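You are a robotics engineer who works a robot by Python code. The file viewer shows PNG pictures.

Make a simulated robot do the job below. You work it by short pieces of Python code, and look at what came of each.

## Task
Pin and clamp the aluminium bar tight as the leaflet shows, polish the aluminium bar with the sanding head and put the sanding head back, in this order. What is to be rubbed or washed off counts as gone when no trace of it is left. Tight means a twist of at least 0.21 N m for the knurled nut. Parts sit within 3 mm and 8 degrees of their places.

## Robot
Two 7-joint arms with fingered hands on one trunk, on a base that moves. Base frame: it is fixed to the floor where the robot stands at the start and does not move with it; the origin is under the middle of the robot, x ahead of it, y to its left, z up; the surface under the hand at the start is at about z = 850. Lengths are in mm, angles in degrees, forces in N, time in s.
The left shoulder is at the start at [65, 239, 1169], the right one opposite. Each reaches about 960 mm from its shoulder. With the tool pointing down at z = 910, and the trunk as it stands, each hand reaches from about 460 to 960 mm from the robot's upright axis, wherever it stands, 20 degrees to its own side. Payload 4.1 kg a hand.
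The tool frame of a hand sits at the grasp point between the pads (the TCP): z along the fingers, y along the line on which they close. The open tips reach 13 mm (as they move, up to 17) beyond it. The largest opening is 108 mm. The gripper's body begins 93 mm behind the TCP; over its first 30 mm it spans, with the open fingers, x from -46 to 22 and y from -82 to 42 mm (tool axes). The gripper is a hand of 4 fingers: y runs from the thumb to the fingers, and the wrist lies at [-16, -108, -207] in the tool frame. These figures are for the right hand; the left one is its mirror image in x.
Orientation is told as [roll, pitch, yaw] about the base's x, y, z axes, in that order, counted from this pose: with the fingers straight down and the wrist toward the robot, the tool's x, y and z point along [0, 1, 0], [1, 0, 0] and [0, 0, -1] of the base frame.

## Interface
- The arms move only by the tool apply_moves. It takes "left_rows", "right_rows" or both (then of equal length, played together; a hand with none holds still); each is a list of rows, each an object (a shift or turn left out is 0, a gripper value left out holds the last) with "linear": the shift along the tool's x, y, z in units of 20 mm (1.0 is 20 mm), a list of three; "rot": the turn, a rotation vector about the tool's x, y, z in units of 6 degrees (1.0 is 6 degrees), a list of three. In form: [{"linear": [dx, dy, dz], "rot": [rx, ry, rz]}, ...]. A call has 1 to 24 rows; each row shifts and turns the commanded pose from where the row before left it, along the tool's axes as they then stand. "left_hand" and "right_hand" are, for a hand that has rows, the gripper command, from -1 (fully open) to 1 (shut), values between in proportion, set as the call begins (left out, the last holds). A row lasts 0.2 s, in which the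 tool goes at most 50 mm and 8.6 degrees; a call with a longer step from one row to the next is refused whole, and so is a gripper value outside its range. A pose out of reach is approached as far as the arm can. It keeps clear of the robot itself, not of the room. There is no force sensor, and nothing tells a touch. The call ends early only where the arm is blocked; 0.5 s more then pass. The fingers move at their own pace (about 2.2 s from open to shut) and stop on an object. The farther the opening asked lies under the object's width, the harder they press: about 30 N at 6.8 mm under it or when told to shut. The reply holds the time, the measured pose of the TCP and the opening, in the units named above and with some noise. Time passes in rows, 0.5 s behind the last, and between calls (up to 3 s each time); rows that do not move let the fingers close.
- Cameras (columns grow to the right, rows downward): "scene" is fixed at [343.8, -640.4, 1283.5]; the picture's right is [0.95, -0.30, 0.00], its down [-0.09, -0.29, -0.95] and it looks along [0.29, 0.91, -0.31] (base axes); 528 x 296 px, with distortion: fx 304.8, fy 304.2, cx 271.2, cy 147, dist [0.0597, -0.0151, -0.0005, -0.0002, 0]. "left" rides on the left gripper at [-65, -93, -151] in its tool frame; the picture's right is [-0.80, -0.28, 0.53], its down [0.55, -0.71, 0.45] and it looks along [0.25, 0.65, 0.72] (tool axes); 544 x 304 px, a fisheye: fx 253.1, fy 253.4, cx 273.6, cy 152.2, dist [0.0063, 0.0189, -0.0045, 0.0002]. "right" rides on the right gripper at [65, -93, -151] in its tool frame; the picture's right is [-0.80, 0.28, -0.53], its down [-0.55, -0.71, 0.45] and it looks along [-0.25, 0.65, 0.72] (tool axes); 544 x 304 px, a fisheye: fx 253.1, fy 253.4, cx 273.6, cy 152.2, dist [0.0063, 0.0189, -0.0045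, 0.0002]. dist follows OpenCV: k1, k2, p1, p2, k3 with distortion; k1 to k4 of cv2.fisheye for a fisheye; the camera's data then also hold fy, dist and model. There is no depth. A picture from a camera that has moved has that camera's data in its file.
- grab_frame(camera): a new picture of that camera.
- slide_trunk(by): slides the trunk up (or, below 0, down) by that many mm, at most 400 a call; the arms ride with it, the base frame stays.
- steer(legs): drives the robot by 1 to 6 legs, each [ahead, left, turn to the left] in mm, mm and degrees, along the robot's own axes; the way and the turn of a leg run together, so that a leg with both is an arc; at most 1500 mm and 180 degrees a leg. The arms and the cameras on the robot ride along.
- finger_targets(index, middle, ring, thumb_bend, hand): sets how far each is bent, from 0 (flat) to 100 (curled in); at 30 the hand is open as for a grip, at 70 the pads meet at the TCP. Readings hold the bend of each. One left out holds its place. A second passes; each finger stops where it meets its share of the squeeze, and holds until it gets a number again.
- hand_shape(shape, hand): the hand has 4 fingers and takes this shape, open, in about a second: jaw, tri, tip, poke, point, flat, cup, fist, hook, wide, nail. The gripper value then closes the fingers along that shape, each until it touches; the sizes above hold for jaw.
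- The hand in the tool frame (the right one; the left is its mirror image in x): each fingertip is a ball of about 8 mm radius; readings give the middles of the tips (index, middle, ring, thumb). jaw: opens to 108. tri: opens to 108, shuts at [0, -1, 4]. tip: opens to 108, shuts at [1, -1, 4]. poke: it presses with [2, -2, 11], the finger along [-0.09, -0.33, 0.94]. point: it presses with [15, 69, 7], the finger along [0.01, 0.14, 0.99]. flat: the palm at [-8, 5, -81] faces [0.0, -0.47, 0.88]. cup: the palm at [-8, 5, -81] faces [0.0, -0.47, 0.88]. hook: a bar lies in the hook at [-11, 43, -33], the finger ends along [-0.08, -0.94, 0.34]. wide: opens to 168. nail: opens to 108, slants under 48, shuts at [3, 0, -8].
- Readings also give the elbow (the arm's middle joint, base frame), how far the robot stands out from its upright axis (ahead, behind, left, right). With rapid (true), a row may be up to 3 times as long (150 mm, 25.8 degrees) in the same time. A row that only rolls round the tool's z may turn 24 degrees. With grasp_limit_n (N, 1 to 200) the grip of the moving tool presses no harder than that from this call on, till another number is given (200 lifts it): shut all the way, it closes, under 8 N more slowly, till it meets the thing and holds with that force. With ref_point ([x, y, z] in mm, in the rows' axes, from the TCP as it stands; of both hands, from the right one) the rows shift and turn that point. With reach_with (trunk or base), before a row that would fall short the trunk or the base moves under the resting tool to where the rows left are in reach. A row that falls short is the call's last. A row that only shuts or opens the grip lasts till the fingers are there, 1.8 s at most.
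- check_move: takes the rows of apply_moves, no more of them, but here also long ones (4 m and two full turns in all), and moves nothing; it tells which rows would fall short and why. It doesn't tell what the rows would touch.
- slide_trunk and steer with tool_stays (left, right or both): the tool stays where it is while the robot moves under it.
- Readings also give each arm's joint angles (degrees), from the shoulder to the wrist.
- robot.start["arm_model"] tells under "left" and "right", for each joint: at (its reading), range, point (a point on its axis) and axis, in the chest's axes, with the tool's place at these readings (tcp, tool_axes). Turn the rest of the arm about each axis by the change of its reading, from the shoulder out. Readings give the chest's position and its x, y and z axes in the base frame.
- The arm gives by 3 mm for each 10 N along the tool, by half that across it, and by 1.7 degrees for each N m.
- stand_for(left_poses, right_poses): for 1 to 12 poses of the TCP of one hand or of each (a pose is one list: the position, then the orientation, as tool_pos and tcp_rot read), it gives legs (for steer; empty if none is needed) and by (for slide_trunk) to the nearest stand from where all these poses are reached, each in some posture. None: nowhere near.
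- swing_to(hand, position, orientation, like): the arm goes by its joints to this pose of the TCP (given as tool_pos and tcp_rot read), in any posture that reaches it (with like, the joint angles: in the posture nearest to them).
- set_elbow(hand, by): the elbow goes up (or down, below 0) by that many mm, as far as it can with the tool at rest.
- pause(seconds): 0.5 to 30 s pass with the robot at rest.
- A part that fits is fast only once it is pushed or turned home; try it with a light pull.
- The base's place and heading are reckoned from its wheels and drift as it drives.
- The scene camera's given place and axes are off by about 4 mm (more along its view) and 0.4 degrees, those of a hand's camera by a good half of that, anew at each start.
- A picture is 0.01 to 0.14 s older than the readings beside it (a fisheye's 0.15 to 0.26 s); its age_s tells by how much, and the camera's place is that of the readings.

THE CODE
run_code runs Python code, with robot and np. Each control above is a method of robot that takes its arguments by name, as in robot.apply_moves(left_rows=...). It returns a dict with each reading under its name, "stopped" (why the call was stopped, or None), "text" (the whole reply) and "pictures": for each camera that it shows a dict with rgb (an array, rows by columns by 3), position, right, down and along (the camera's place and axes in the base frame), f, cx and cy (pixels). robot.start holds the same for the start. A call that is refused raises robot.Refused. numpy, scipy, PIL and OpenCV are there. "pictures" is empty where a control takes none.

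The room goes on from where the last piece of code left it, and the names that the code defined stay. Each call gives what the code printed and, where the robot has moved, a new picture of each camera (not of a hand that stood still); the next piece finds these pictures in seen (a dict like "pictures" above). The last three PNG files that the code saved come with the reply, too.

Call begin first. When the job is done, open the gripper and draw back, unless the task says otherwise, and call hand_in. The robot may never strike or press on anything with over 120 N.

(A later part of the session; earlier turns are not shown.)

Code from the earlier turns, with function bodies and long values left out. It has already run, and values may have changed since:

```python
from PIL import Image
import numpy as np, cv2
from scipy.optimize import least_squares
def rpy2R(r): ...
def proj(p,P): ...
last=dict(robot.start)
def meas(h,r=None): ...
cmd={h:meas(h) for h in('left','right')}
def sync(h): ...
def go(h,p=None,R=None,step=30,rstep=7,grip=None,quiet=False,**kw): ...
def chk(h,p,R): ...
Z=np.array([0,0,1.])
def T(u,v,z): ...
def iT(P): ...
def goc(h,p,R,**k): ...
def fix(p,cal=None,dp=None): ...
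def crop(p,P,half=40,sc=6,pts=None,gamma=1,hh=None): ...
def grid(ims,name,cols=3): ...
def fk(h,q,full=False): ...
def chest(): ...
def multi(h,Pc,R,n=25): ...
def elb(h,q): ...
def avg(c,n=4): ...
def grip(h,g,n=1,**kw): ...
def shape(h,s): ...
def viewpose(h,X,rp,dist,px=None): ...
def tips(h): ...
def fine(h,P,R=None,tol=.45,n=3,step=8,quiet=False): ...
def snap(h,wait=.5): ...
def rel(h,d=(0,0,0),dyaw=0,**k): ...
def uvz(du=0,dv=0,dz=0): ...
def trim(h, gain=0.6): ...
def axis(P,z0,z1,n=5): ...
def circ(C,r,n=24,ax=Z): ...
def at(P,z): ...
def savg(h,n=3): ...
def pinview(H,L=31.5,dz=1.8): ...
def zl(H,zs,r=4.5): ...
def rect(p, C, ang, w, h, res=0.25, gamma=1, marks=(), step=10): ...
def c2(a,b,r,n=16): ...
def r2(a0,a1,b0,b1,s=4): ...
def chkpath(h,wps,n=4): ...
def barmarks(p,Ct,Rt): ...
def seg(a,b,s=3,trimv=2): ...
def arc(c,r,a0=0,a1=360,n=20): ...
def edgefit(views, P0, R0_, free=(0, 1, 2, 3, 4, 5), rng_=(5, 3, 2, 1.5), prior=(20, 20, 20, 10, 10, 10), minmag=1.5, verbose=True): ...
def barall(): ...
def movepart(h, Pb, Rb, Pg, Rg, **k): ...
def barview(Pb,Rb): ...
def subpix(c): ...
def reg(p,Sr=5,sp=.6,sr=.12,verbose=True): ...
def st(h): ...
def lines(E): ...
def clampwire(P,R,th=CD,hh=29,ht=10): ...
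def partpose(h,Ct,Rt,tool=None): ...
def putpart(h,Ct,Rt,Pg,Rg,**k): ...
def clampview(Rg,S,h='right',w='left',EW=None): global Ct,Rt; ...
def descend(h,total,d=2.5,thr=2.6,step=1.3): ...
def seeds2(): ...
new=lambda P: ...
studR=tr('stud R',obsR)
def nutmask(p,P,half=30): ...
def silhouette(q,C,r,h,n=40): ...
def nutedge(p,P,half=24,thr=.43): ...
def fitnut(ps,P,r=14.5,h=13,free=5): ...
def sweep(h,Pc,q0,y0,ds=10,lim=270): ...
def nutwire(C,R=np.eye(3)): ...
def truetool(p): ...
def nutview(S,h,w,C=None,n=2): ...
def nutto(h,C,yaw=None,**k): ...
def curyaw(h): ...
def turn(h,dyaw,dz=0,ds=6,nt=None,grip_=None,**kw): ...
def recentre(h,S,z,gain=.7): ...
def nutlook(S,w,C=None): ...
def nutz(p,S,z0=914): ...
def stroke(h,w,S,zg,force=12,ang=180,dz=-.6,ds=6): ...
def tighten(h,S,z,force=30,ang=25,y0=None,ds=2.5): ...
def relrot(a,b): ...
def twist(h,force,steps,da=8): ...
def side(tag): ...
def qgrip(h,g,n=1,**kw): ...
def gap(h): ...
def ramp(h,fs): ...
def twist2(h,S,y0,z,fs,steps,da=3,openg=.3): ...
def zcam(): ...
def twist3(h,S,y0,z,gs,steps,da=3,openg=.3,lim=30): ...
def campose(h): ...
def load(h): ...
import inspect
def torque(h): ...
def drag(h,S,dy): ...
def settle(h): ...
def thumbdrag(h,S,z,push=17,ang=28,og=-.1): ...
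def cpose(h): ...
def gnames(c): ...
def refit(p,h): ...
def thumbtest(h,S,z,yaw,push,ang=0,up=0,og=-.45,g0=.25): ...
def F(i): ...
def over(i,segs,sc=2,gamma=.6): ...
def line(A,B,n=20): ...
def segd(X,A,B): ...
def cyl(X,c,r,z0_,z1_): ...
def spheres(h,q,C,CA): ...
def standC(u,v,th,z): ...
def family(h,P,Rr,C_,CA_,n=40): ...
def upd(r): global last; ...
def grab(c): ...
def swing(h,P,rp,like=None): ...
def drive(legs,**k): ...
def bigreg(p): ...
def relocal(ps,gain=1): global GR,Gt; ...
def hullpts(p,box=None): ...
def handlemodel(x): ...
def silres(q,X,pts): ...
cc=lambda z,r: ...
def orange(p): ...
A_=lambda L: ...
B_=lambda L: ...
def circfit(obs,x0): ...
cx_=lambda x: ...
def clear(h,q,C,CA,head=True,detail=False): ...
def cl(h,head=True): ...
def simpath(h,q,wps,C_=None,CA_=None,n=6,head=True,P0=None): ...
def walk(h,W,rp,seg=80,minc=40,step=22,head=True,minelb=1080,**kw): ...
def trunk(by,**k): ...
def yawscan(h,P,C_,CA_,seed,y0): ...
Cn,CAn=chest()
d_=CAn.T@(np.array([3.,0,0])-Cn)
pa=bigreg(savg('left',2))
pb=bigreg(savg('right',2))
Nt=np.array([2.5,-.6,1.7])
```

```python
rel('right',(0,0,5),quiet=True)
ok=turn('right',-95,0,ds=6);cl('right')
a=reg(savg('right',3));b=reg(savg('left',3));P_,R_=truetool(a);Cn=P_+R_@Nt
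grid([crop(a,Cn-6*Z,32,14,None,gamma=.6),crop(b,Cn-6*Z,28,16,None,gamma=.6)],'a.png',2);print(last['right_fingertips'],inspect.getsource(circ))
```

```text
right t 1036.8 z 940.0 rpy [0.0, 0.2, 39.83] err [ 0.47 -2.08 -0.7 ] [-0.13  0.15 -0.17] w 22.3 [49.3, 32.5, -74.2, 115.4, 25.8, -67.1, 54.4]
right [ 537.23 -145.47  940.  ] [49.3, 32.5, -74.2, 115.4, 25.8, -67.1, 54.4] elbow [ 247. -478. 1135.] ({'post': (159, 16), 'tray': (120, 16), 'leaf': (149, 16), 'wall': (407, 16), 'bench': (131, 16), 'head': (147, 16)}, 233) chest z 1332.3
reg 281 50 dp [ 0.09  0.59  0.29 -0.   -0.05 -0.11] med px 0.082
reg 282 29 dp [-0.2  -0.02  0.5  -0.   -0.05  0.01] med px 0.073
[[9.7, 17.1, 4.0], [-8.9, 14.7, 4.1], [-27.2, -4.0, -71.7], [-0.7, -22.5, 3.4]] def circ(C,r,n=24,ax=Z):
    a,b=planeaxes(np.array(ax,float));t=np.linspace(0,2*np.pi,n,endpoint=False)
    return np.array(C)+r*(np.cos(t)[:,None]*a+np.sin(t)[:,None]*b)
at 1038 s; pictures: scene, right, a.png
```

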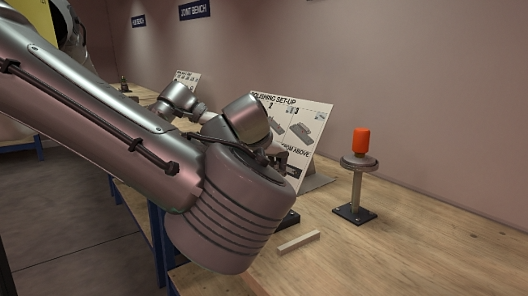

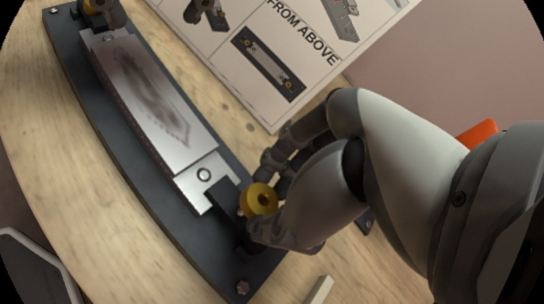

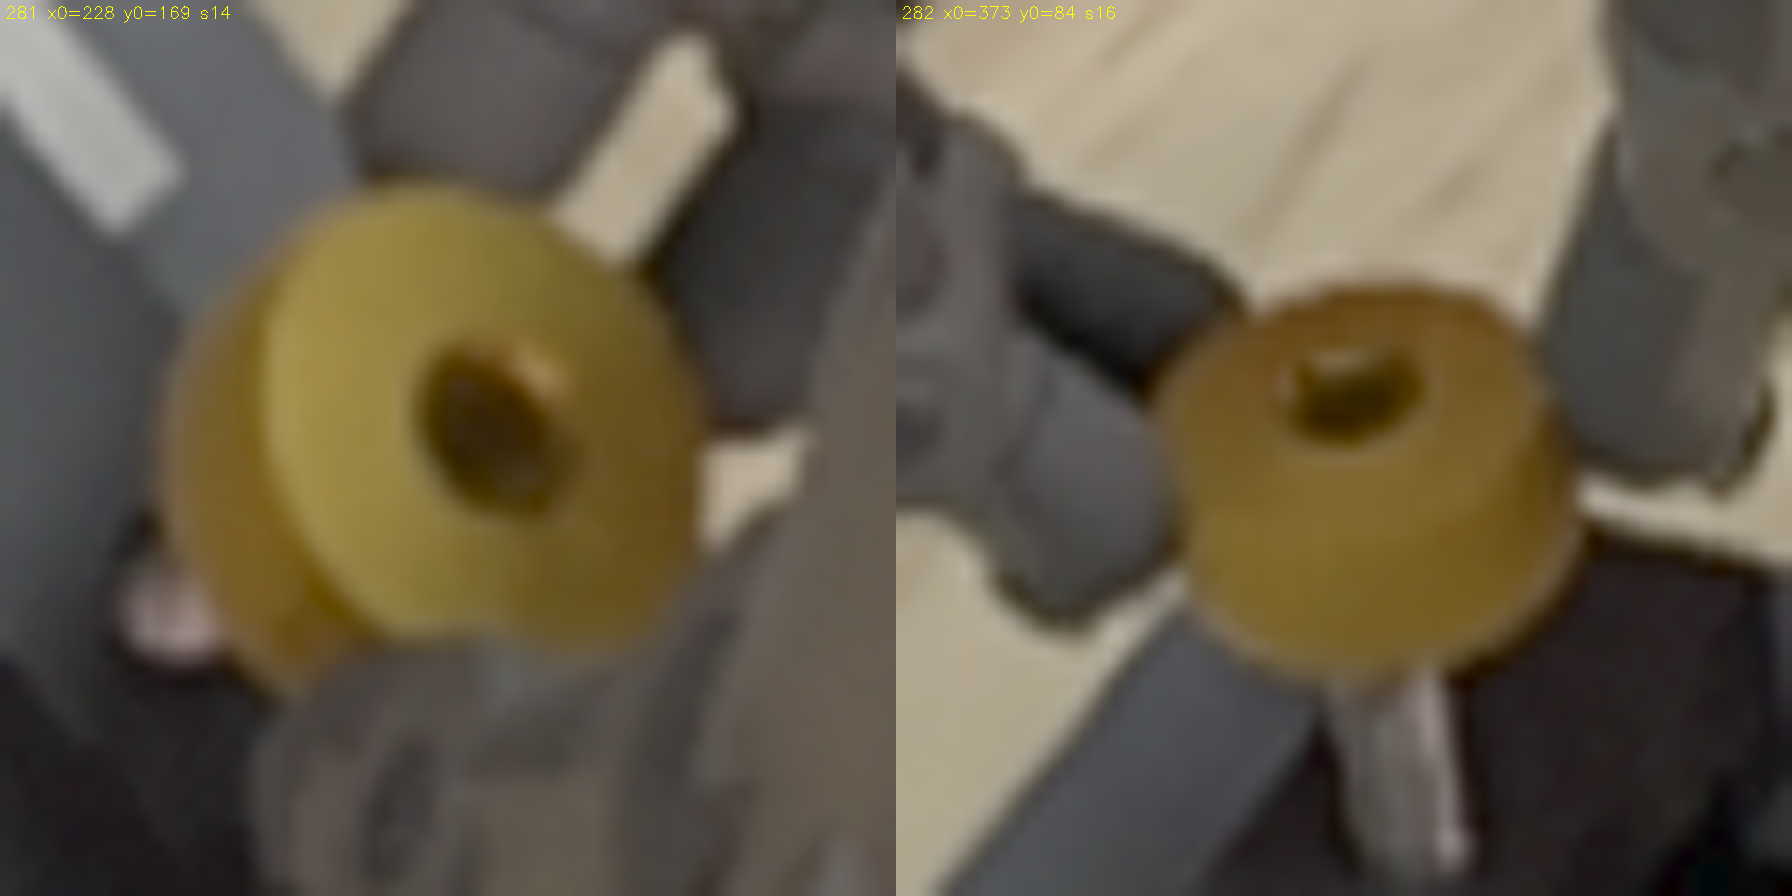

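```python
def px(L,x0,y0,s,ox=0,oy=0): return np.array([((x-ox+.5)/s-.5+x0,(y-oy+.5)/s-.5+y0) for x,y in L])
def nutpts(C,ax,r,hh,ch=.8): return np.r_[circ(C,r-ch,48,ax),circ(C-ax*ch,r,48,ax),circ(C-ax*(hh-ch),r,48,ax),circ(C-ax*hh,r-ch,48,ax)]
def fit5(views,C0,r0=15.2,h0=12,freeshape=False):
    def unpack(x):
        ax=np.array([x[3]/57.3,x[4]/57.3,1]);ax/=np.linalg.norm(ax);return C0+x[:3],ax,r0+(x[5] if freeshape else 0),h0+(x[6] if freeshape else 0)
    def res(y):
        C,ax,r,hh=unpack(y-100);out=[]
        for p,sil,top,hole in views:
            q=fix(p);out+=list(silres(q,nutpts(C,ax,r,hh),sil))
            if top is not None: out+=list(silres(q,circ(C-ax*.4,r-.4,64,ax),top))
            if hole is not None: out+=list(1.5*(proj(q,C)-hole[0]))
        return np.array(out)
    o=least_squares(res,np.full(7 if freeshape else 5,100.),diff_step=2e-3);C,ax,r,hh=unpack(o.x-100)
    print('C',iT(C),'axis',iT(ax),'tilt',np.degrees(np.arccos(ax[2])).round(1),'r,h',r,hh,'rms',np.sqrt(np.mean(o.fun**2)).round(2));return C,ax,r,hh
va=(a,px([(430,182),(360,190),(280,240),(200,330),(163,430),(165,510),(205,590),(280,690),(540,215),(620,270),(680,355),(703,450),(700,530)],228,169,14),px([(268,330),(265,400),(290,490),(340,580),(400,635)],228,169,14),px([(497,428)],228,169,14))
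vb=(b,px([(1400,282),(1310,292),(1240,320),(1155,410),(1175,500),(1195,610),(1260,665),(1340,685),(1450,668),(1540,610),(1583,520),(1565,420),(1530,335),(1480,297)],373,84,16,896),None,px([(1352,393)],373,84,16,896))
Cf,axf,r_,h_=fit5([va,vb],Cn,freeshape=True)
Cf,axf,r_,h_=fit5([va,vb],Cn)
print('in tool',R_.T@(Cf-P_),R_.T@axf)
W=np.r_[nutpts(Cf,axf,r_,h_)[::3],circ(Cf,4.7,12,axf),axis(studR,898,915.4,3)]
grid([crop(a,Cn-6*Z,32,14,W,gamma=.6),crop(b,Cn-6*Z,28,16,W,gamma=.6)],'a.png',2)
```

```text
C [ 534.46 -141.53  939.1 ] axis [0.01 0.   1.  ] tilt 0.6 r,h 14.316240931941547 13.602022809942753 rms 0.37
C [ 535.2  -142.07  938.03] axis [ 0.08 -0.01  1.  ] tilt 4.7 r,h 15.2 12 rms 0.54
in tool [ 2.47 -0.95  2.52] [-0.04  0.07 -1.  ]
at 1038 s; pictures: a.png
```

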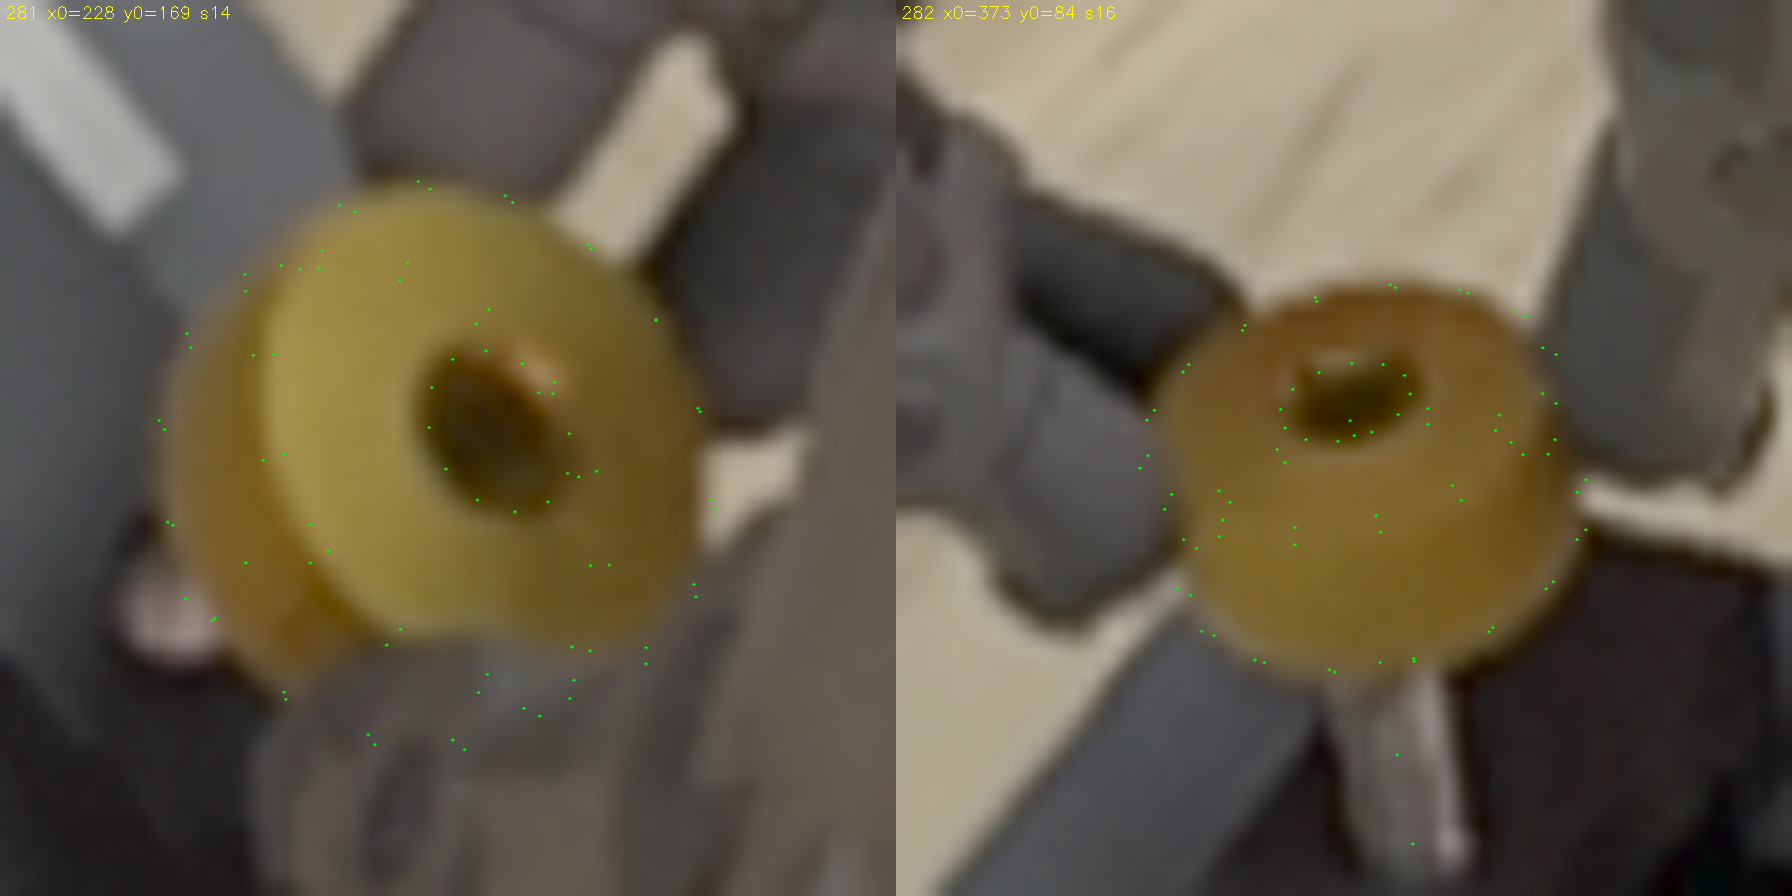

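```python
Cf,axf,r_,h_=fit5([va,vb],Cn,r0=14.45,h0=13.3)
Nt=R_.T@(Cf-P_);print(Nt)
cmd['right']=(P_,R_);nutto('right',at(studR,930.5),40,step=4)
def nutview2(S,h,w):
    a=reg(savg(h,3),verbose=False);b=reg(savg(w,3),verbose=False);P,R=truetool(a);C=P+R@Nt
    print('tool',iT(P),'nut off stud',iT(C-S),last[h+'_fingertips'])
    pts=np.r_[nutpts(C,Z,14.45,13.3)[::3],circ(C,4.7,12),axis(S,898,915.4,3)]
    grid([crop(a,C-6*Z,36,12,pts,gamma=.6),crop(b,C-10*Z,27,16,pts,gamma=.6)],'a.png',2);return a,b
a,b=nutview2(studR,'right','left')
```

```text
C [ 534.6  -141.6   938.91] axis [0.03 0.   1.  ] tilt 1.5 r,h 14.45 13.3 rms 0.37
[ 3.12 -1.34  1.64]
right t 1039.0 at [556.6   36.26 931.3 ] rpy [ 0.    0.1  40.13] err [ 0.6  -0.28 -0.84] [-0.06  0.08  0.13] w 22.3
tool [ 538.96 -143.42  932.04] nut off stud [ 0.59  0.22 14.99] [[10.9, 18.1, 3.8], [-8.9, 14.7, 4.1], [-27.2, -4.0, -71.7], [-0.7, -22.5, 3.4]]
at 1040 s; pictures: scene, right, a.png
```

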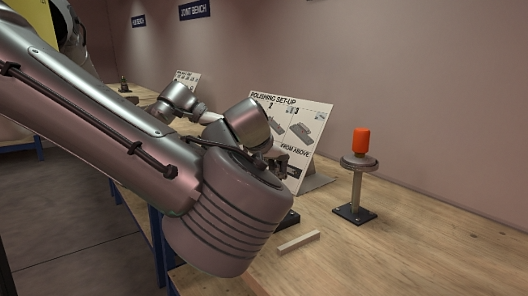

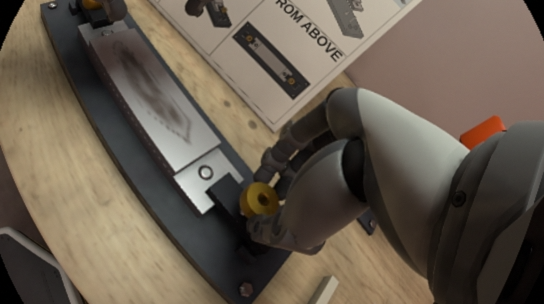

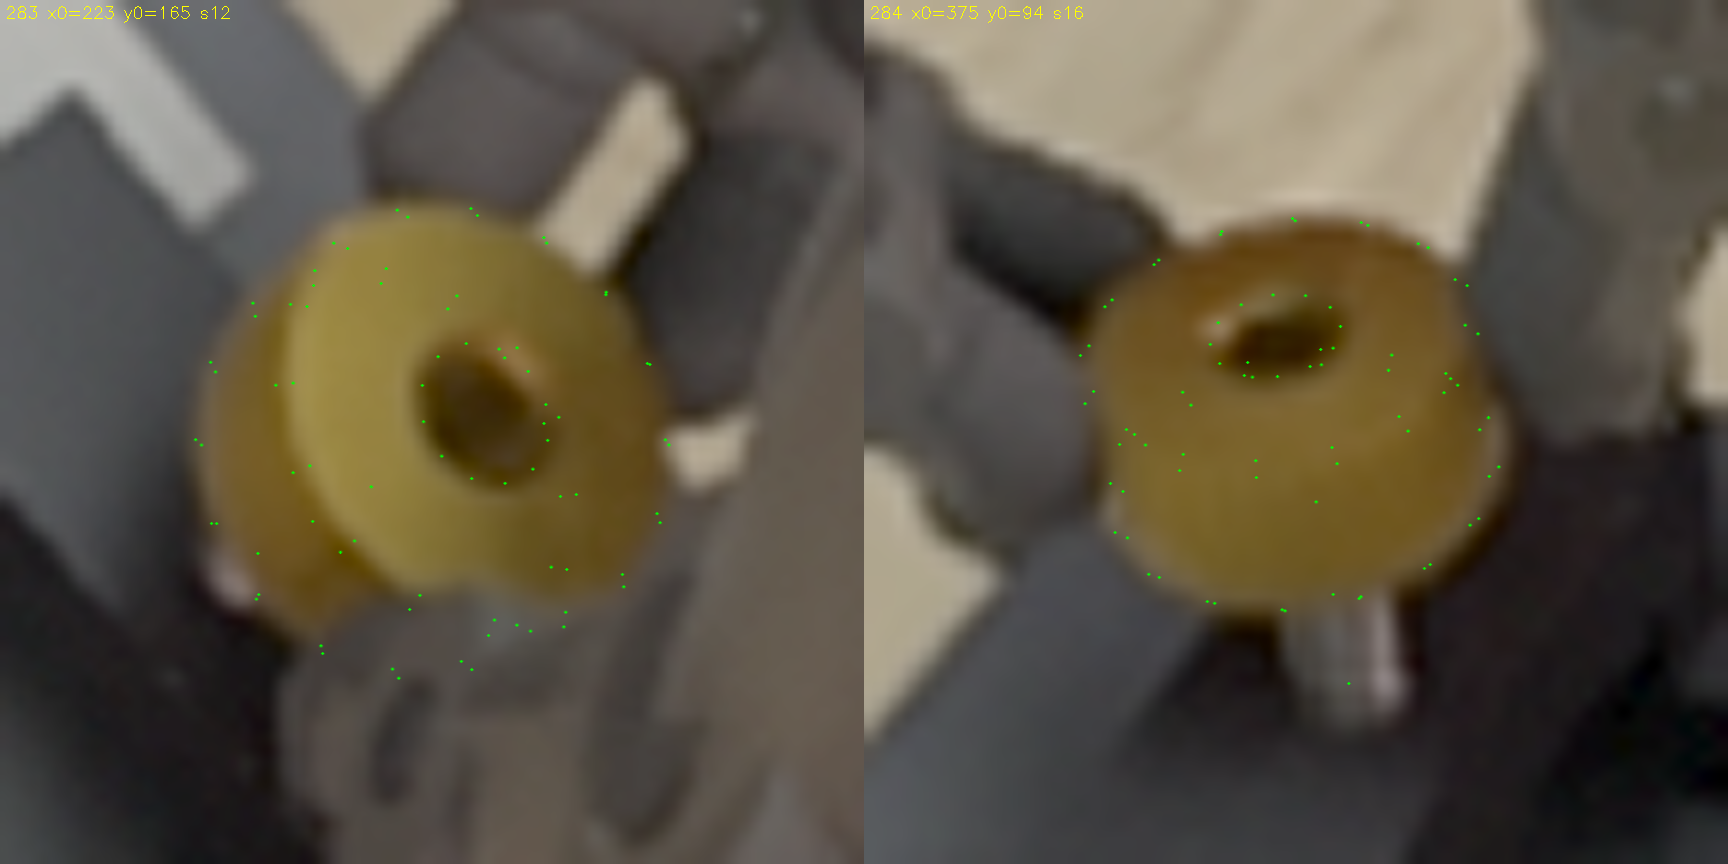

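```python
cmd['right']=truetool(a);nutto('right',at(studR,929),40,step=1.5,quiet=True)
descend('right',8,d=2,thr=2.6)
a,b=nutview2(studR,'right','left')
```

```text
z 928.6 err [-0.39 -0.69 -0.04] w 22.4
  z 925.8 err [ 0.3  -0.28 -0.84] w 22.4
  z 923.4 err [-1.6  -0.29 -1.24] w 22.4
  z 922.8 err [ 1.   -0.18  0.16] w 22.8
tool [ 537.76 -143.72  922.77] nut off stud [-0.59 -0.07  5.7 ] [[10.9, 18.1, 3.8], [-8.9, 14.7, 4.1], [-27.2, -4.0, -71.7], [-1.2, -21.5, 3.4]]
at 1046 s; pictures: scene, right, a.png
```

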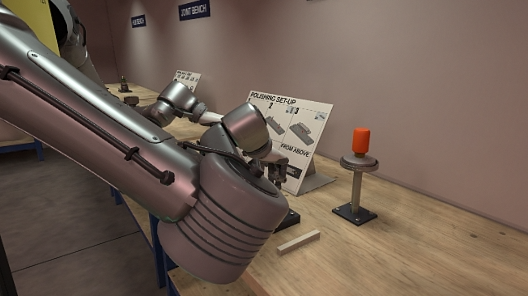

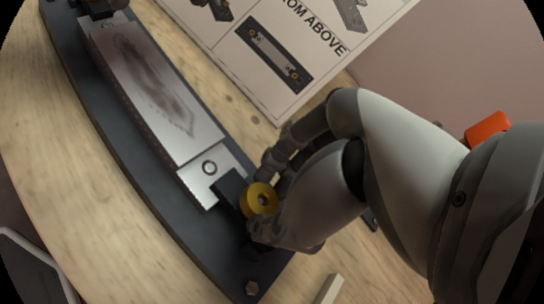

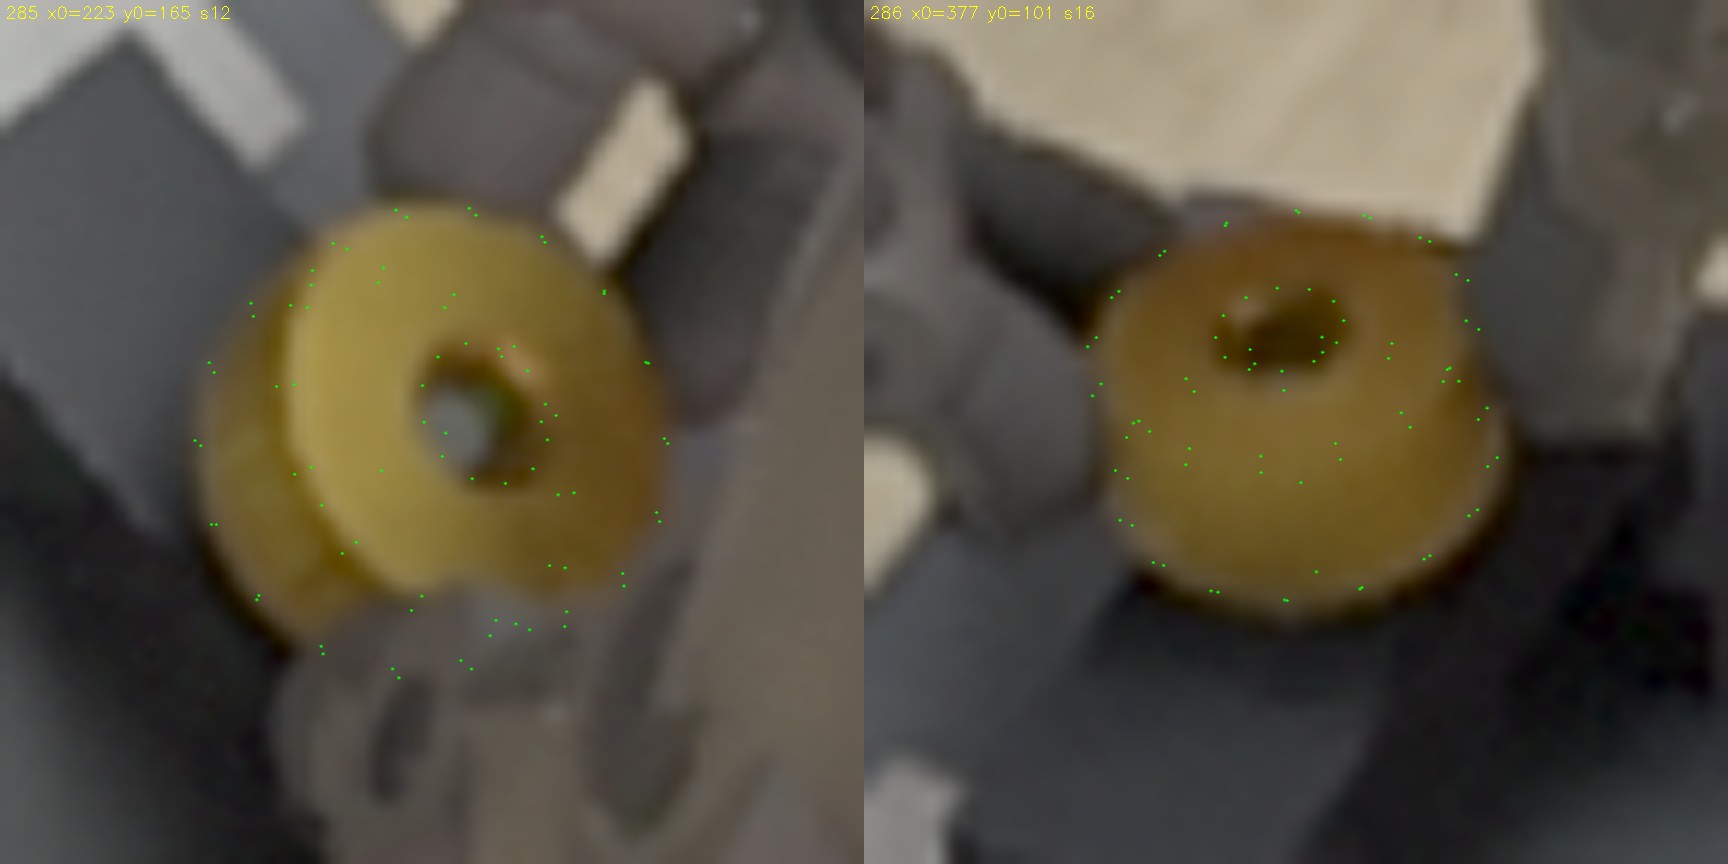

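```python
descend('right',7.5,d=1.5,thr=1.8)
b=nutlook(studR,'left');print('top',nutz(b,studR))
ok=turn('right',-85,-.4,5);cl('right')
b=nutlook(studR,'left');print('top',nutz(b,studR))
a,b=nutview2(studR,'right','left')
```

```text
z 921.8 err [-0.49 -0.49  0.66] w 22.0
  z 919.9 err [-0.59 -1.49  0.26] w 22.0
  z 918.8 err [-0.69 -0.69  0.66] w 22.8
  z 917.6 err [-0.4   0.11  0.96] w 22.9
  z 917.2 err [-0.3   0.21  2.06] w 22.6
resist
top 916.54
right t 1054.4 z 917.3 rpy [0.3, -0.3, -44.87] err [ 0.2  -0.38  2.56] [ 0.   -0.42  0.13] w 23.3 [27.2, -7.9, -49.6, 89.1, -23.1, -115.5, 91.1]
right [ 533.85 -144.24  917.3 ] [27.2, -7.9, -49.6, 89.1, -23.1, -115.5, 91.1] elbow [ 203. -225.  998.] ({'post': (172, 16), 'tray': (134, 16), 'leaf': (166, 16), 'wall': (424, 15), 'bench': (107, 16), 'head': (161, 16)}, 408) chest z 1331.1
top 910.36
tool [ 532.85 -143.95  916.6 ] nut off stud [-0.93 -0.13 -0.45] [[10.9, 18.1, 3.8], [-8.9, 14.7, 4.1], [-27.2, -4.0, -71.7], [-0.9, -20.6, 3.2]]
at 1056 s; pictures: scene, right, a.png
```

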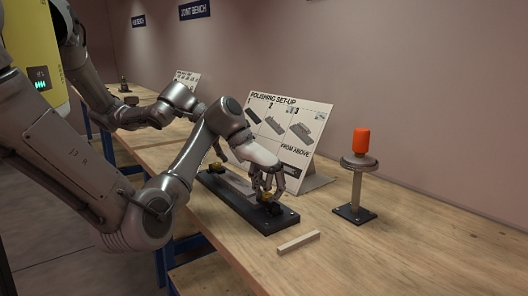

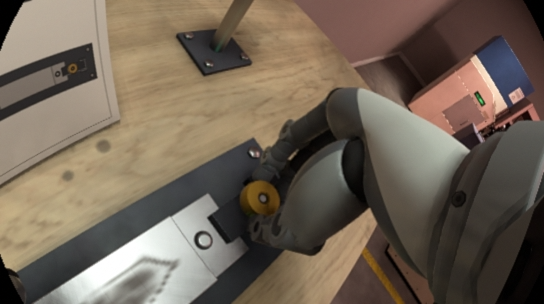

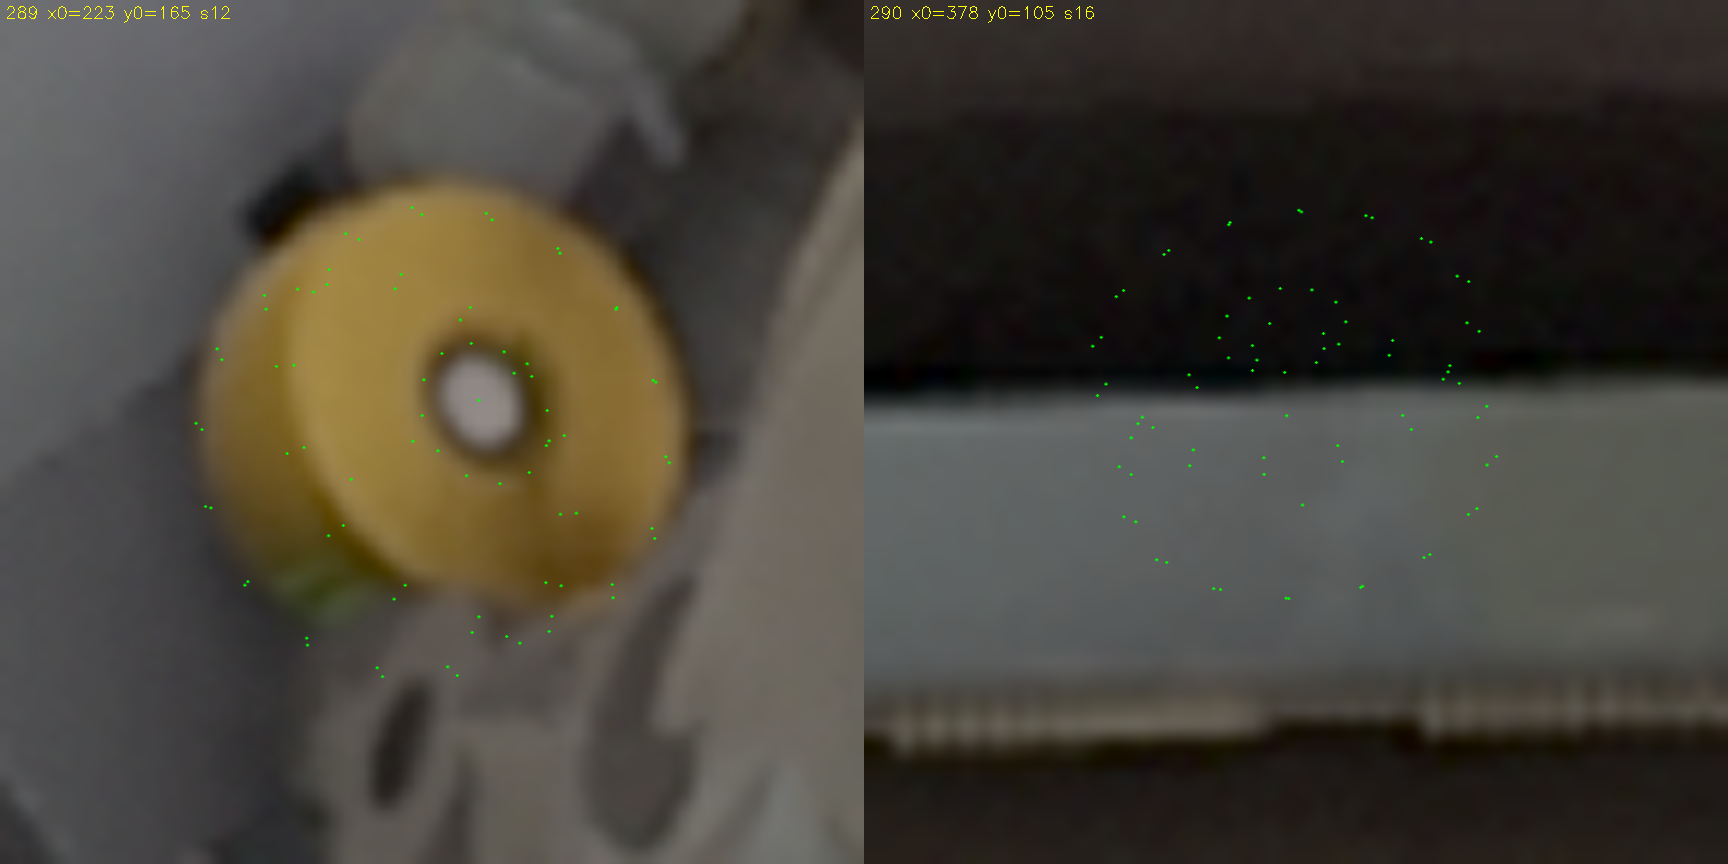

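```python
def armgap():
    Xa,ra=spheres('right',last['right_joint angles'],*chest());Xb,rb=spheres('left',last['left_joint angles'],*chest())
    D=np.linalg.norm(Xa[:,None]-Xb,axis=2)-ra[:,None]-rb;i,j=np.unravel_index(D.argmin(),D.shape);return round(D.min()),i,j
print(armgap(),iT(meas('left')[0]),last['left_tcp_rot'],b['dp'])
print(chk('left',T(530,75,985),[-10,-15,-8]))
goc('left',T(530,75,985),[-10,-15,-8],step=10);print(armgap());cl('left')
grip('right',.28)
rel('right',(0,0,1.5),quiet=True)
ok=turn('right',85,0,ds=7);cl('right')
b=nutlook(studR,'left');print('top',nutz(b,studR))
grid([crop(b,at(studR,908),27,16,None,gamma=.6)],'a.png',1)
```

```text
(1, np.int64(15), np.int64(16)) [536.13  25.06 976.3 ] [-9.9, -15.1, -8.07] [-0.18 -0.19  0.52  0.09 -0.05  0.05]
every row is in reach
left fingertips at the last pose, as now bent (base frame): [[509.0, 233.0, 990.0], [466.0, 258.0, 1032.0], [463.0, 277.0, 1037.0], [451.0, 244.0, 975.0]]
left t 1057.7 at [479.23 241.22 986.8 ] rpy [ -9.9  -15.1   -8.07] err [1.25 0.25 1.8 ] [ 0.08 -0.11 -0.04] w 45.1
(52, np.int64(15), np.int64(16))
left [531.27  74.84 986.8 ] [-3.6, 55.4, -34.4, 141.2, 3.4, -57.3, 60.3] elbow [ 262.  489. 1097.] ({'post': (361, 16), 'tray': (321, 16), 'leaf': (165, 16), 'wall': (426, 16), 'bench': (175, 16), 'head': (345, 16)}, 841) chest z 1330.7
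right g 0.28 w 40.2 bend [55.0, 56.0, 96.0, 54.0] tips [[8.7, 27.5, 4.6], [-9.7, 27.5, 3.7], [-27.3, -7.4, -61.4], [-2.1, -28.0, 2.4]] pos [550.32, 34.02, 914.2]
right t 1062.9 z 915.8 rpy [-0.4, -0.1, 39.93] err [-1.09 -0.99 -0.44] [-0.24 -0.33 -0.07] w 40.3 [35.5, 23.8, -60.7, 111.9, 20.6, -73.0, 38.1]
right [ 537.01 -144.24  915.8 ] [35.5, 23.8, -60.7, 111.9, 20.6, -73.0, 38.1] elbow [ 201. -431. 1053.] ({'post': (158, 16), 'tray': (120, 16), 'leaf': (137, 16), 'wall': (406, 16), 'bench': (106, 16), 'head': (148, 16)}, 300) chest z 1331.2
top 915.63
at 1063 s; pictures: scene, right, left, a.png
```

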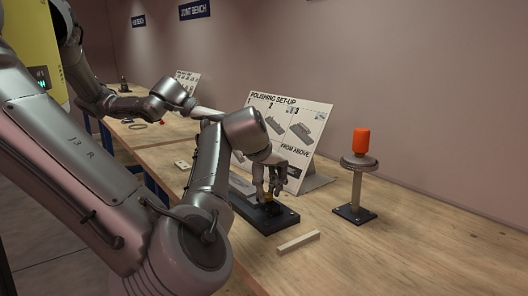

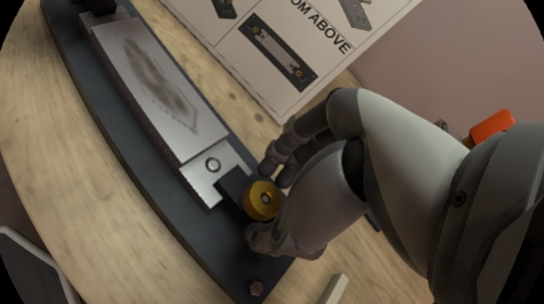

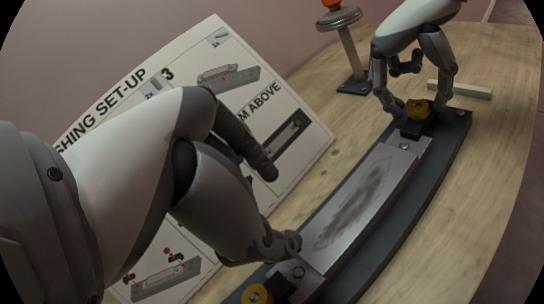

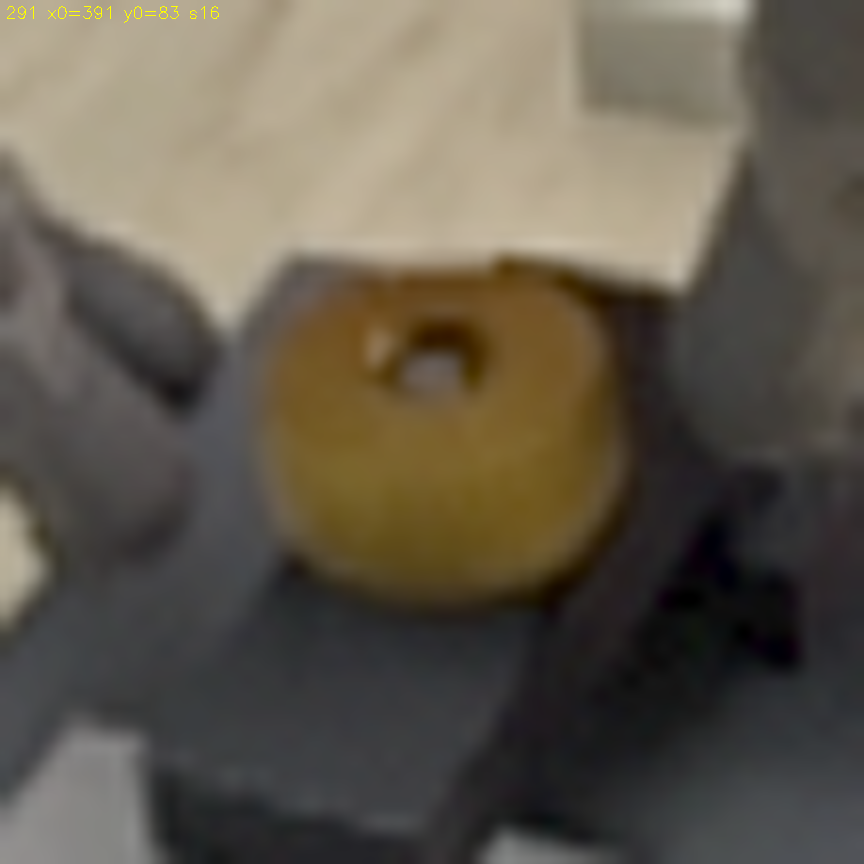

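```python
Nt=np.array([.5,-.7,1.7])
upd(robot.set_elbow(hand='right',by=170));cl('right')
cmd['right']=cpose('right');recentre('right',studR,916,0)
ok=turn('right',165-curyaw('right'),0,ds=8);cl('right')
def stroke2(zg,force=12,y0=165,ang=180):
    h='right';S=studR
    trim(h,.5);R=rpy2R([0,0,y0]);go(h,at(S,zg)-R@np.array([Nt[0],Nt[1],0]),R,quiet=True)
    qgrip(h,1,grasp_limit_n=force);qgrip(h,1,n=2);t0=last[h+'_fingertips']
    ok=turn(h,-ang,-.6,6);tp=last[h+'_fingertips'];g=armgap()[0]
    qgrip(h,.25)
    if not ok: return None
    trim(h,.3);ok=turn(h,45,0,ds=8)
    z=nutz(nutlook(S,'left'),S);print('NUT TOP',z,'tips',t0,tp,'gap',g)
    ok=ok and turn(h,ang-45,0,ds=8);return z if ok else None
if ok: z_=stroke2(915.5);cl('right')
```

```text
right [ 536.57 -144.62  915.5 ] [66.2, 35.9, -98.1, 112.7, 21.0, -53.1, 77.5] elbow [ 294. -493. 1224.] ({'post': (159, 16), 'tray': (121, 16), 'leaf': (137, 16), 'wall': (407, 16), 'bench': (106, 16), 'head': (149, 16)}, 218) chest z 1331.6
right t 1069.5 z 913.7 rpy [-0.3, -0.1, 164.73] err [-0.73 -0.4  -2.3 ] [ 0.32  0.02 -0.27] w 40.3 [93.7, 10.6, -138.2, 58.7, -6.9, 66.8, 34.8]
right [ 534.86 -140.57  913.7 ] [93.7, 10.6, -138.2, 58.7, -6.9, 66.8, 34.8] elbow [ 403. -315. 1338.] ({'post': (113, 12), 'tray': (72, 12), 'leaf': (131, 12), 'wall': (321, 11), 'bench': (103, 16), 'head': (55, 11)}, 377) chest z 1331.4
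right t 1079.4 z 916.9 rpy [-0.1, 0.1, -14.97] err [ 0.69 -2.56  2.  ] [-0.07  0.12  0.03] w 21.6 [80.5, 21.7, -109.9, 111.5, 37.7, -84.5, 137.7]
right t 1082.6 z 915.3 rpy [0.1, -0.3, 30.13] err [0.32 0.45 0.43] [ 0.21 -0.22  0.06] w 41.8 [84.0, 31.0, -119.4, 112.3, 15.7, -50.7, 110.9]
NUT TOP 915.18 tips [[8.8, 17.9, 5.1], [-10.8, 15.4, 3.9], [-27.6, -5.7, -69.6], [-1.2, -21.6, 2.6]] [[10.3, 16.7, 3.8], [-9.9, 15.1, 3.8], [-26.8, -4.3, -71.3], [-1.5, -21.8, 2.7]] gap 65
right t 1086.9 z 915.6 rpy [-0.1, -0.1, 164.93] err [2.02 1.01 0.73] [ 0.15  0.06 -0.14] w 41.8 [89.0, 13.3, -127.3, 55.7, -20.0, 70.4, 41.3]
right [ 538.14 -139.87  915.6 ] [89.0, 13.3, -127.3, 55.7, -20.0, 70.4, 41.3] elbow [ 395. -334. 1313.] ({'post': (114, 12), 'tray': (73, 12), 'leaf': (129, 12), 'wall': (318, 11), 'bench': (106, 16), 'head': (54, 11)}, 367) chest z 1332.7
at 1087 s; pictures: scene, right
```

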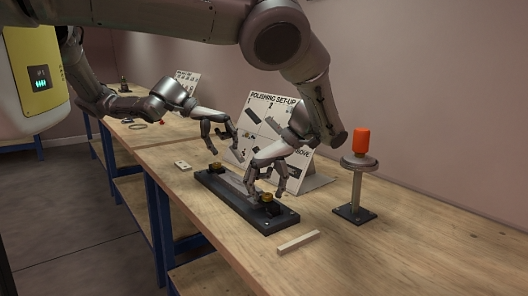

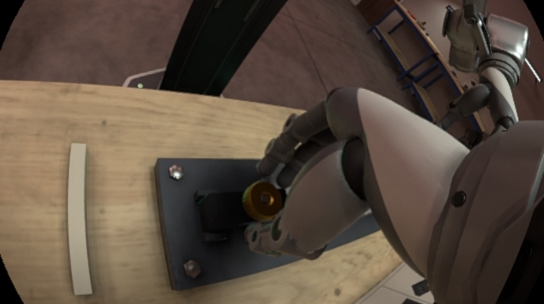

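```python
def spheres(h,q,C,CA):
    P,Rt_,ax,pt=fk(h,q,True);pt=pt@CA.T+C;ax=ax@CA.T;P=CA@P+C;Rw=CA@Rt_;m=1 if h=='right' else -1
    d=pt[5]-pt[4];E=pt[4]+ax[4]*(d@ax[4]);o=(E-pt[5]);o/=np.linalg.norm(o)
    X=np.r_[line(pt[1],pt[3],5),line(pt[3],pt[4],3)[1:],line(pt[4],E,6)[1:],[pt[6]],P+np.array([[-16*m,-70,-165],[-12*m,-20,-108],[65*m,-93,-151],[-10*m,20,-80]])@Rw.T,[pt[5],E+o*15]]
    r=np.array([70]*4+[80]+[60]*2+[48]*4+[55]+[50]+[45,48,28,42]+[58,55]);return iT(X),r
cl('right')
s=grab('scene');X_,r_=spheres('right',last['right_joint angles'],*chest());qs_=fix(s);sg=[]
for x,r in zip([T(*x) for x in X_[6:]],r_[6:]):
    d=x-qs_['position'];sg.append((circ(x,r,30,d/np.linalg.norm(d)),(0,255,0)))
Image.fromarray(over(s,sg,5)[0:1200,900:2200]).save('a.png')
```

```text
right [ 538.14 -139.87  915.6 ] [89.0, 13.3, -127.3, 55.7, -20.0, 70.4, 41.3] elbow [ 395. -334. 1313.] ({'post': (71, 18), 'tray': (35, 18), 'leaf': (132, 17), 'wall': (315, 17), 'bench': (106, 16), 'head': (20, 18)}, 367) chest z 1332.7
at 1087 s; pictures: a.png
```

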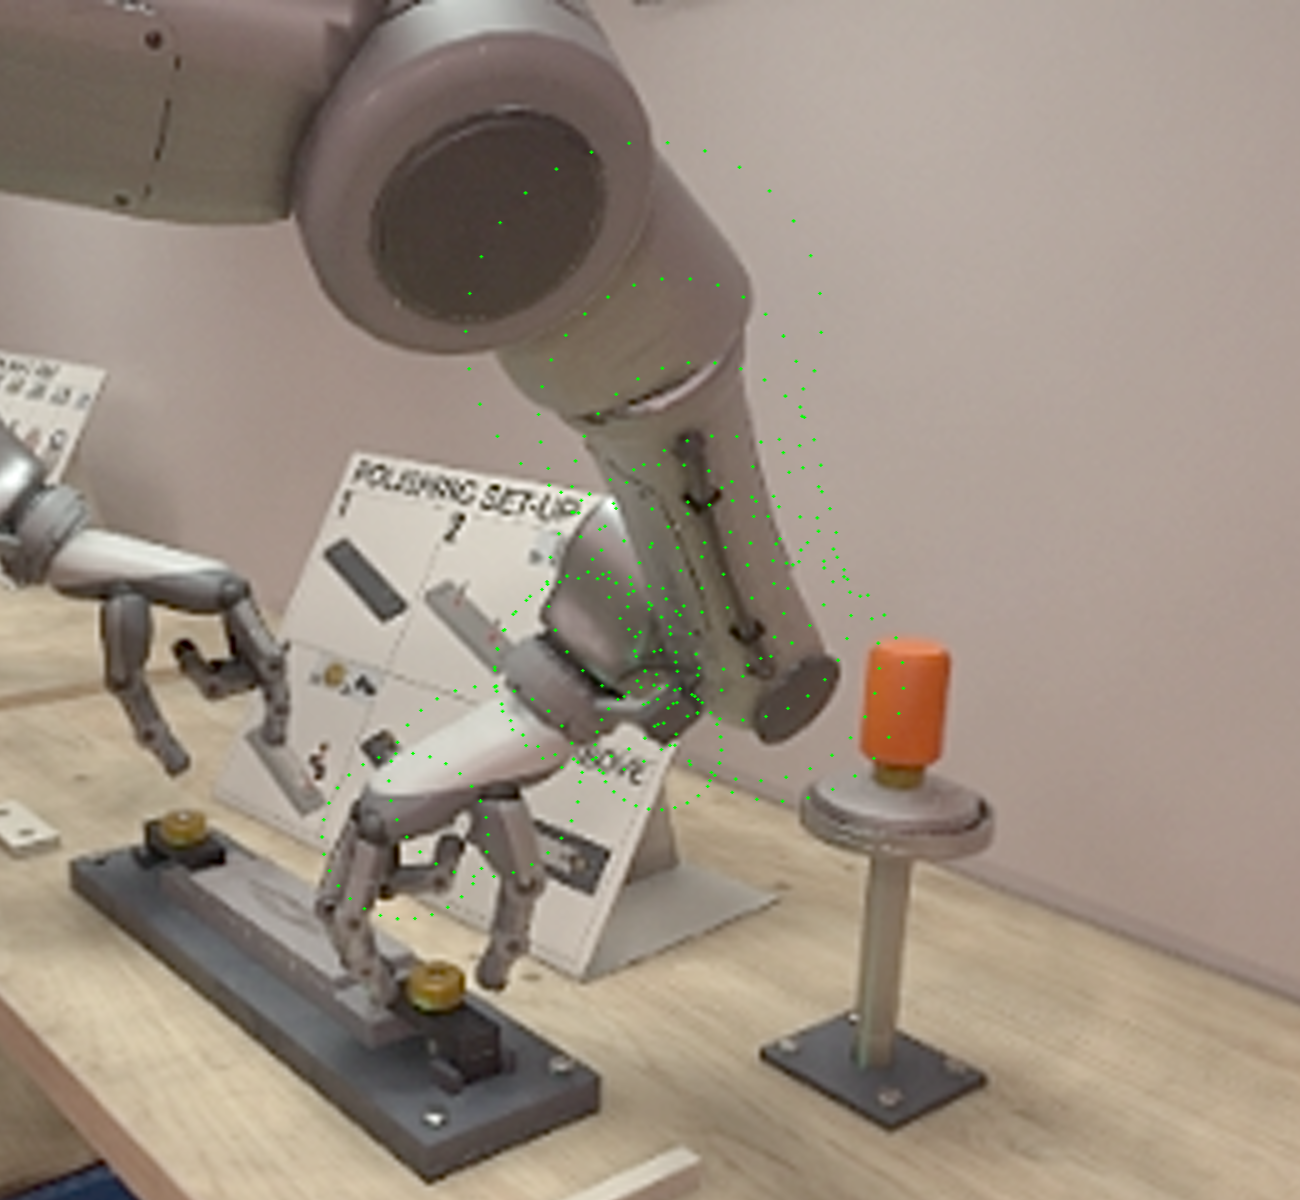

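```python
ok=turn('right',-25,0,ds=8)
for k in range(4):
    z_=stroke2(max(913,z_-.3),y0=140,ang=160)
    if z_ is None: break
    c_=clear('right',last['right_joint angles'],*chest());print('clear',c_)
    if c_<10: break
cl('right')
```

```text
right t 1088.1 z 915.8 rpy [0.0, -0.1, 139.83] err [1.48 0.44 0.93] [ 0.09  0.06 -0.24] w 41.8 [88.1, 21.0, -124.7, 66.8, -15.8, 53.5, 58.1]
right t 1097.4 z 914.4 rpy [-0.2, 0.0, -20.07] err [-1.16 -1.22  0.12] [-0.19  0.07 -0.07] w 22.0 [87.3, 18.7, -115.2, 111.3, 44.5, -81.8, 146.9]
right t 1100.9 z 915.4 rpy [-0.3, -0.2, 24.83] err [0.77 0.22 1.02] [-0.15 -0.26 -0.18] w 39.9 [88.7, 26.6, -126.3, 111.1, 15.2, -51.4, 123.3]
NUT TOP 914.75 tips [[9.5, 18.4, 4.1], [-10.7, 16.7, 4.3], [-26.8, -6.1, -69.1], [-0.9, -22.4, 3.2]] [[8.9, 18.0, 4.7], [-10.4, 16.6, 3.8], [-27.1, -3.5, -71.0], [-0.8, -20.8, 2.5]] gap 65
right t 1105.1 z 916.0 rpy [-0.4, 0.2, 140.03] err [ 1.24 -1.68  1.62] [ 0.11 -0.39  0.02] w 39.9 [85.1, 20.9, -122.0, 64.8, -19.9, 54.0, 59.1]
clear 56.49338838559096
right t 1114.5 z 913.9 rpy [-0.0, -0.1, -19.97] err [-0.25 -2.01  0.05] [-0.03 -0.09  0.03] w 19.0 [86.7, 17.6, -117.2, 109.6, 43.6, -80.1, 148.1]
right t 1117.9 z 915.4 rpy [-0.2, -0.1, 24.73] err [ 0.07 -1.34  1.08] [-0.17 -0.19 -0.22] w 40.5 [89.1, 26.4, -126.8, 110.9, 15.2, -51.0, 124.0]
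NUT TOP 914.3 tips [[9.6, 16.9, 4.5], [-9.3, 16.1, 3.9], [-26.8, -3.7, -70.8], [-1.1, -21.9, 2.5]] [[9.6, 16.9, 4.5], [-8.7, 15.0, 4.3], [-26.8, -3.7, -70.8], [-1.1, -21.9, 2.5]] gap 66
right t 1121.7 z 915.6 rpy [-0.2, -0.2, 140.13] err [0.72 0.67 1.28] [0.3  0.01 0.18] w 40.5 [84.9, 20.6, -122.1, 64.2, -19.5, 54.6, 58.6]
clear 54.60493368158579
right t 1130.8 z 914.2 rpy [-0.4, 0.0, -20.07] err [-0.25 -1.91  0.8 ] [-0.38  0.14 -0.07] w 21.1 [87.8, 17.0, -118.2, 109.5, 44.5, -79.2, 148.8]
right t 1133.9 z 914.0 rpy [-0.5, -0.2, 24.93] err [ 0.04 -1.21  0.45] [-0.26 -0.41 -0.08] w 40.4 [90.4, 25.9, -127.8, 111.4, 15.2, -51.0, 125.3]
NUT TOP 913.89 tips [[10.5, 17.6, 4.9], [-9.2, 17.7, 3.5], [-27.1, -6.0, -69.7], [-0.1, -20.8, 2.7]] [[9.9, 16.7, 4.5], [-9.3, 15.5, 4.3], [-26.9, -5.0, -71.0], [-0.6, -22.5, 3.0]] gap 66
right t 1137.7 z 915.1 rpy [0.2, 0.1, 139.93] err [0.49 0.2  1.55] [-0.25  0.16 -0.08] w 39.9 [85.6, 21.1, -121.7, 65.1, -20.2, 54.5, 59.9]
clear 54.39023825950949
right t 1147.0 z 913.7 rpy [0.0, 0.1, -20.17] err [ 0.25 -2.01  0.71] [ 0.03  0.09 -0.17] w 20.0 [88.4, 17.2, -118.3, 109.9, 44.6, -78.9, 149.2]
right t 1151.3 z 913.9 rpy [-0.3, -0.3, 24.73] err [1.59 0.02 0.91] [-0.12 -0.45 -0.25] w 41.9 [89.5, 24.6, -129.3, 109.2, 13.3, -50.1, 127.5]
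NUT TOP 913.39 tips [[10.4, 16.9, 4.6], [-9.9, 16.6, 4.1], [-27.0, -5.9, -70.3], [-0.5, -21.9, 2.8]] [[9.8, 17.0, 4.0], [-9.9, 16.6, 4.1], [-27.5, -4.0, -71.4], [-0.5, -21.9, 2.8]] gap 66
right t 1155.3 z 913.6 rpy [-0.2, -0.0, 139.93] err [1.44 0.13 0.61] [ 0.19 -0.08 -0.05] w 41.9 [83.1, 20.4, -120.3, 62.8, -22.2, 54.7, 59.7]
clear 53.938098245620125
right [ 537.55 -141.04  913.6 ] [83.1, 20.4, -120.3, 62.8, -22.2, 54.7, 59.7] elbow [ 379. -389. 1315.] ({'post': (94, 18), 'tray': (54, 18), 'leaf': (146, 14), 'wall': (343, 17), 'bench': (105, 16), 'head': (55, 11)}, 334) chest z 1356.6
at 1155 s; pictures: scene, right
```

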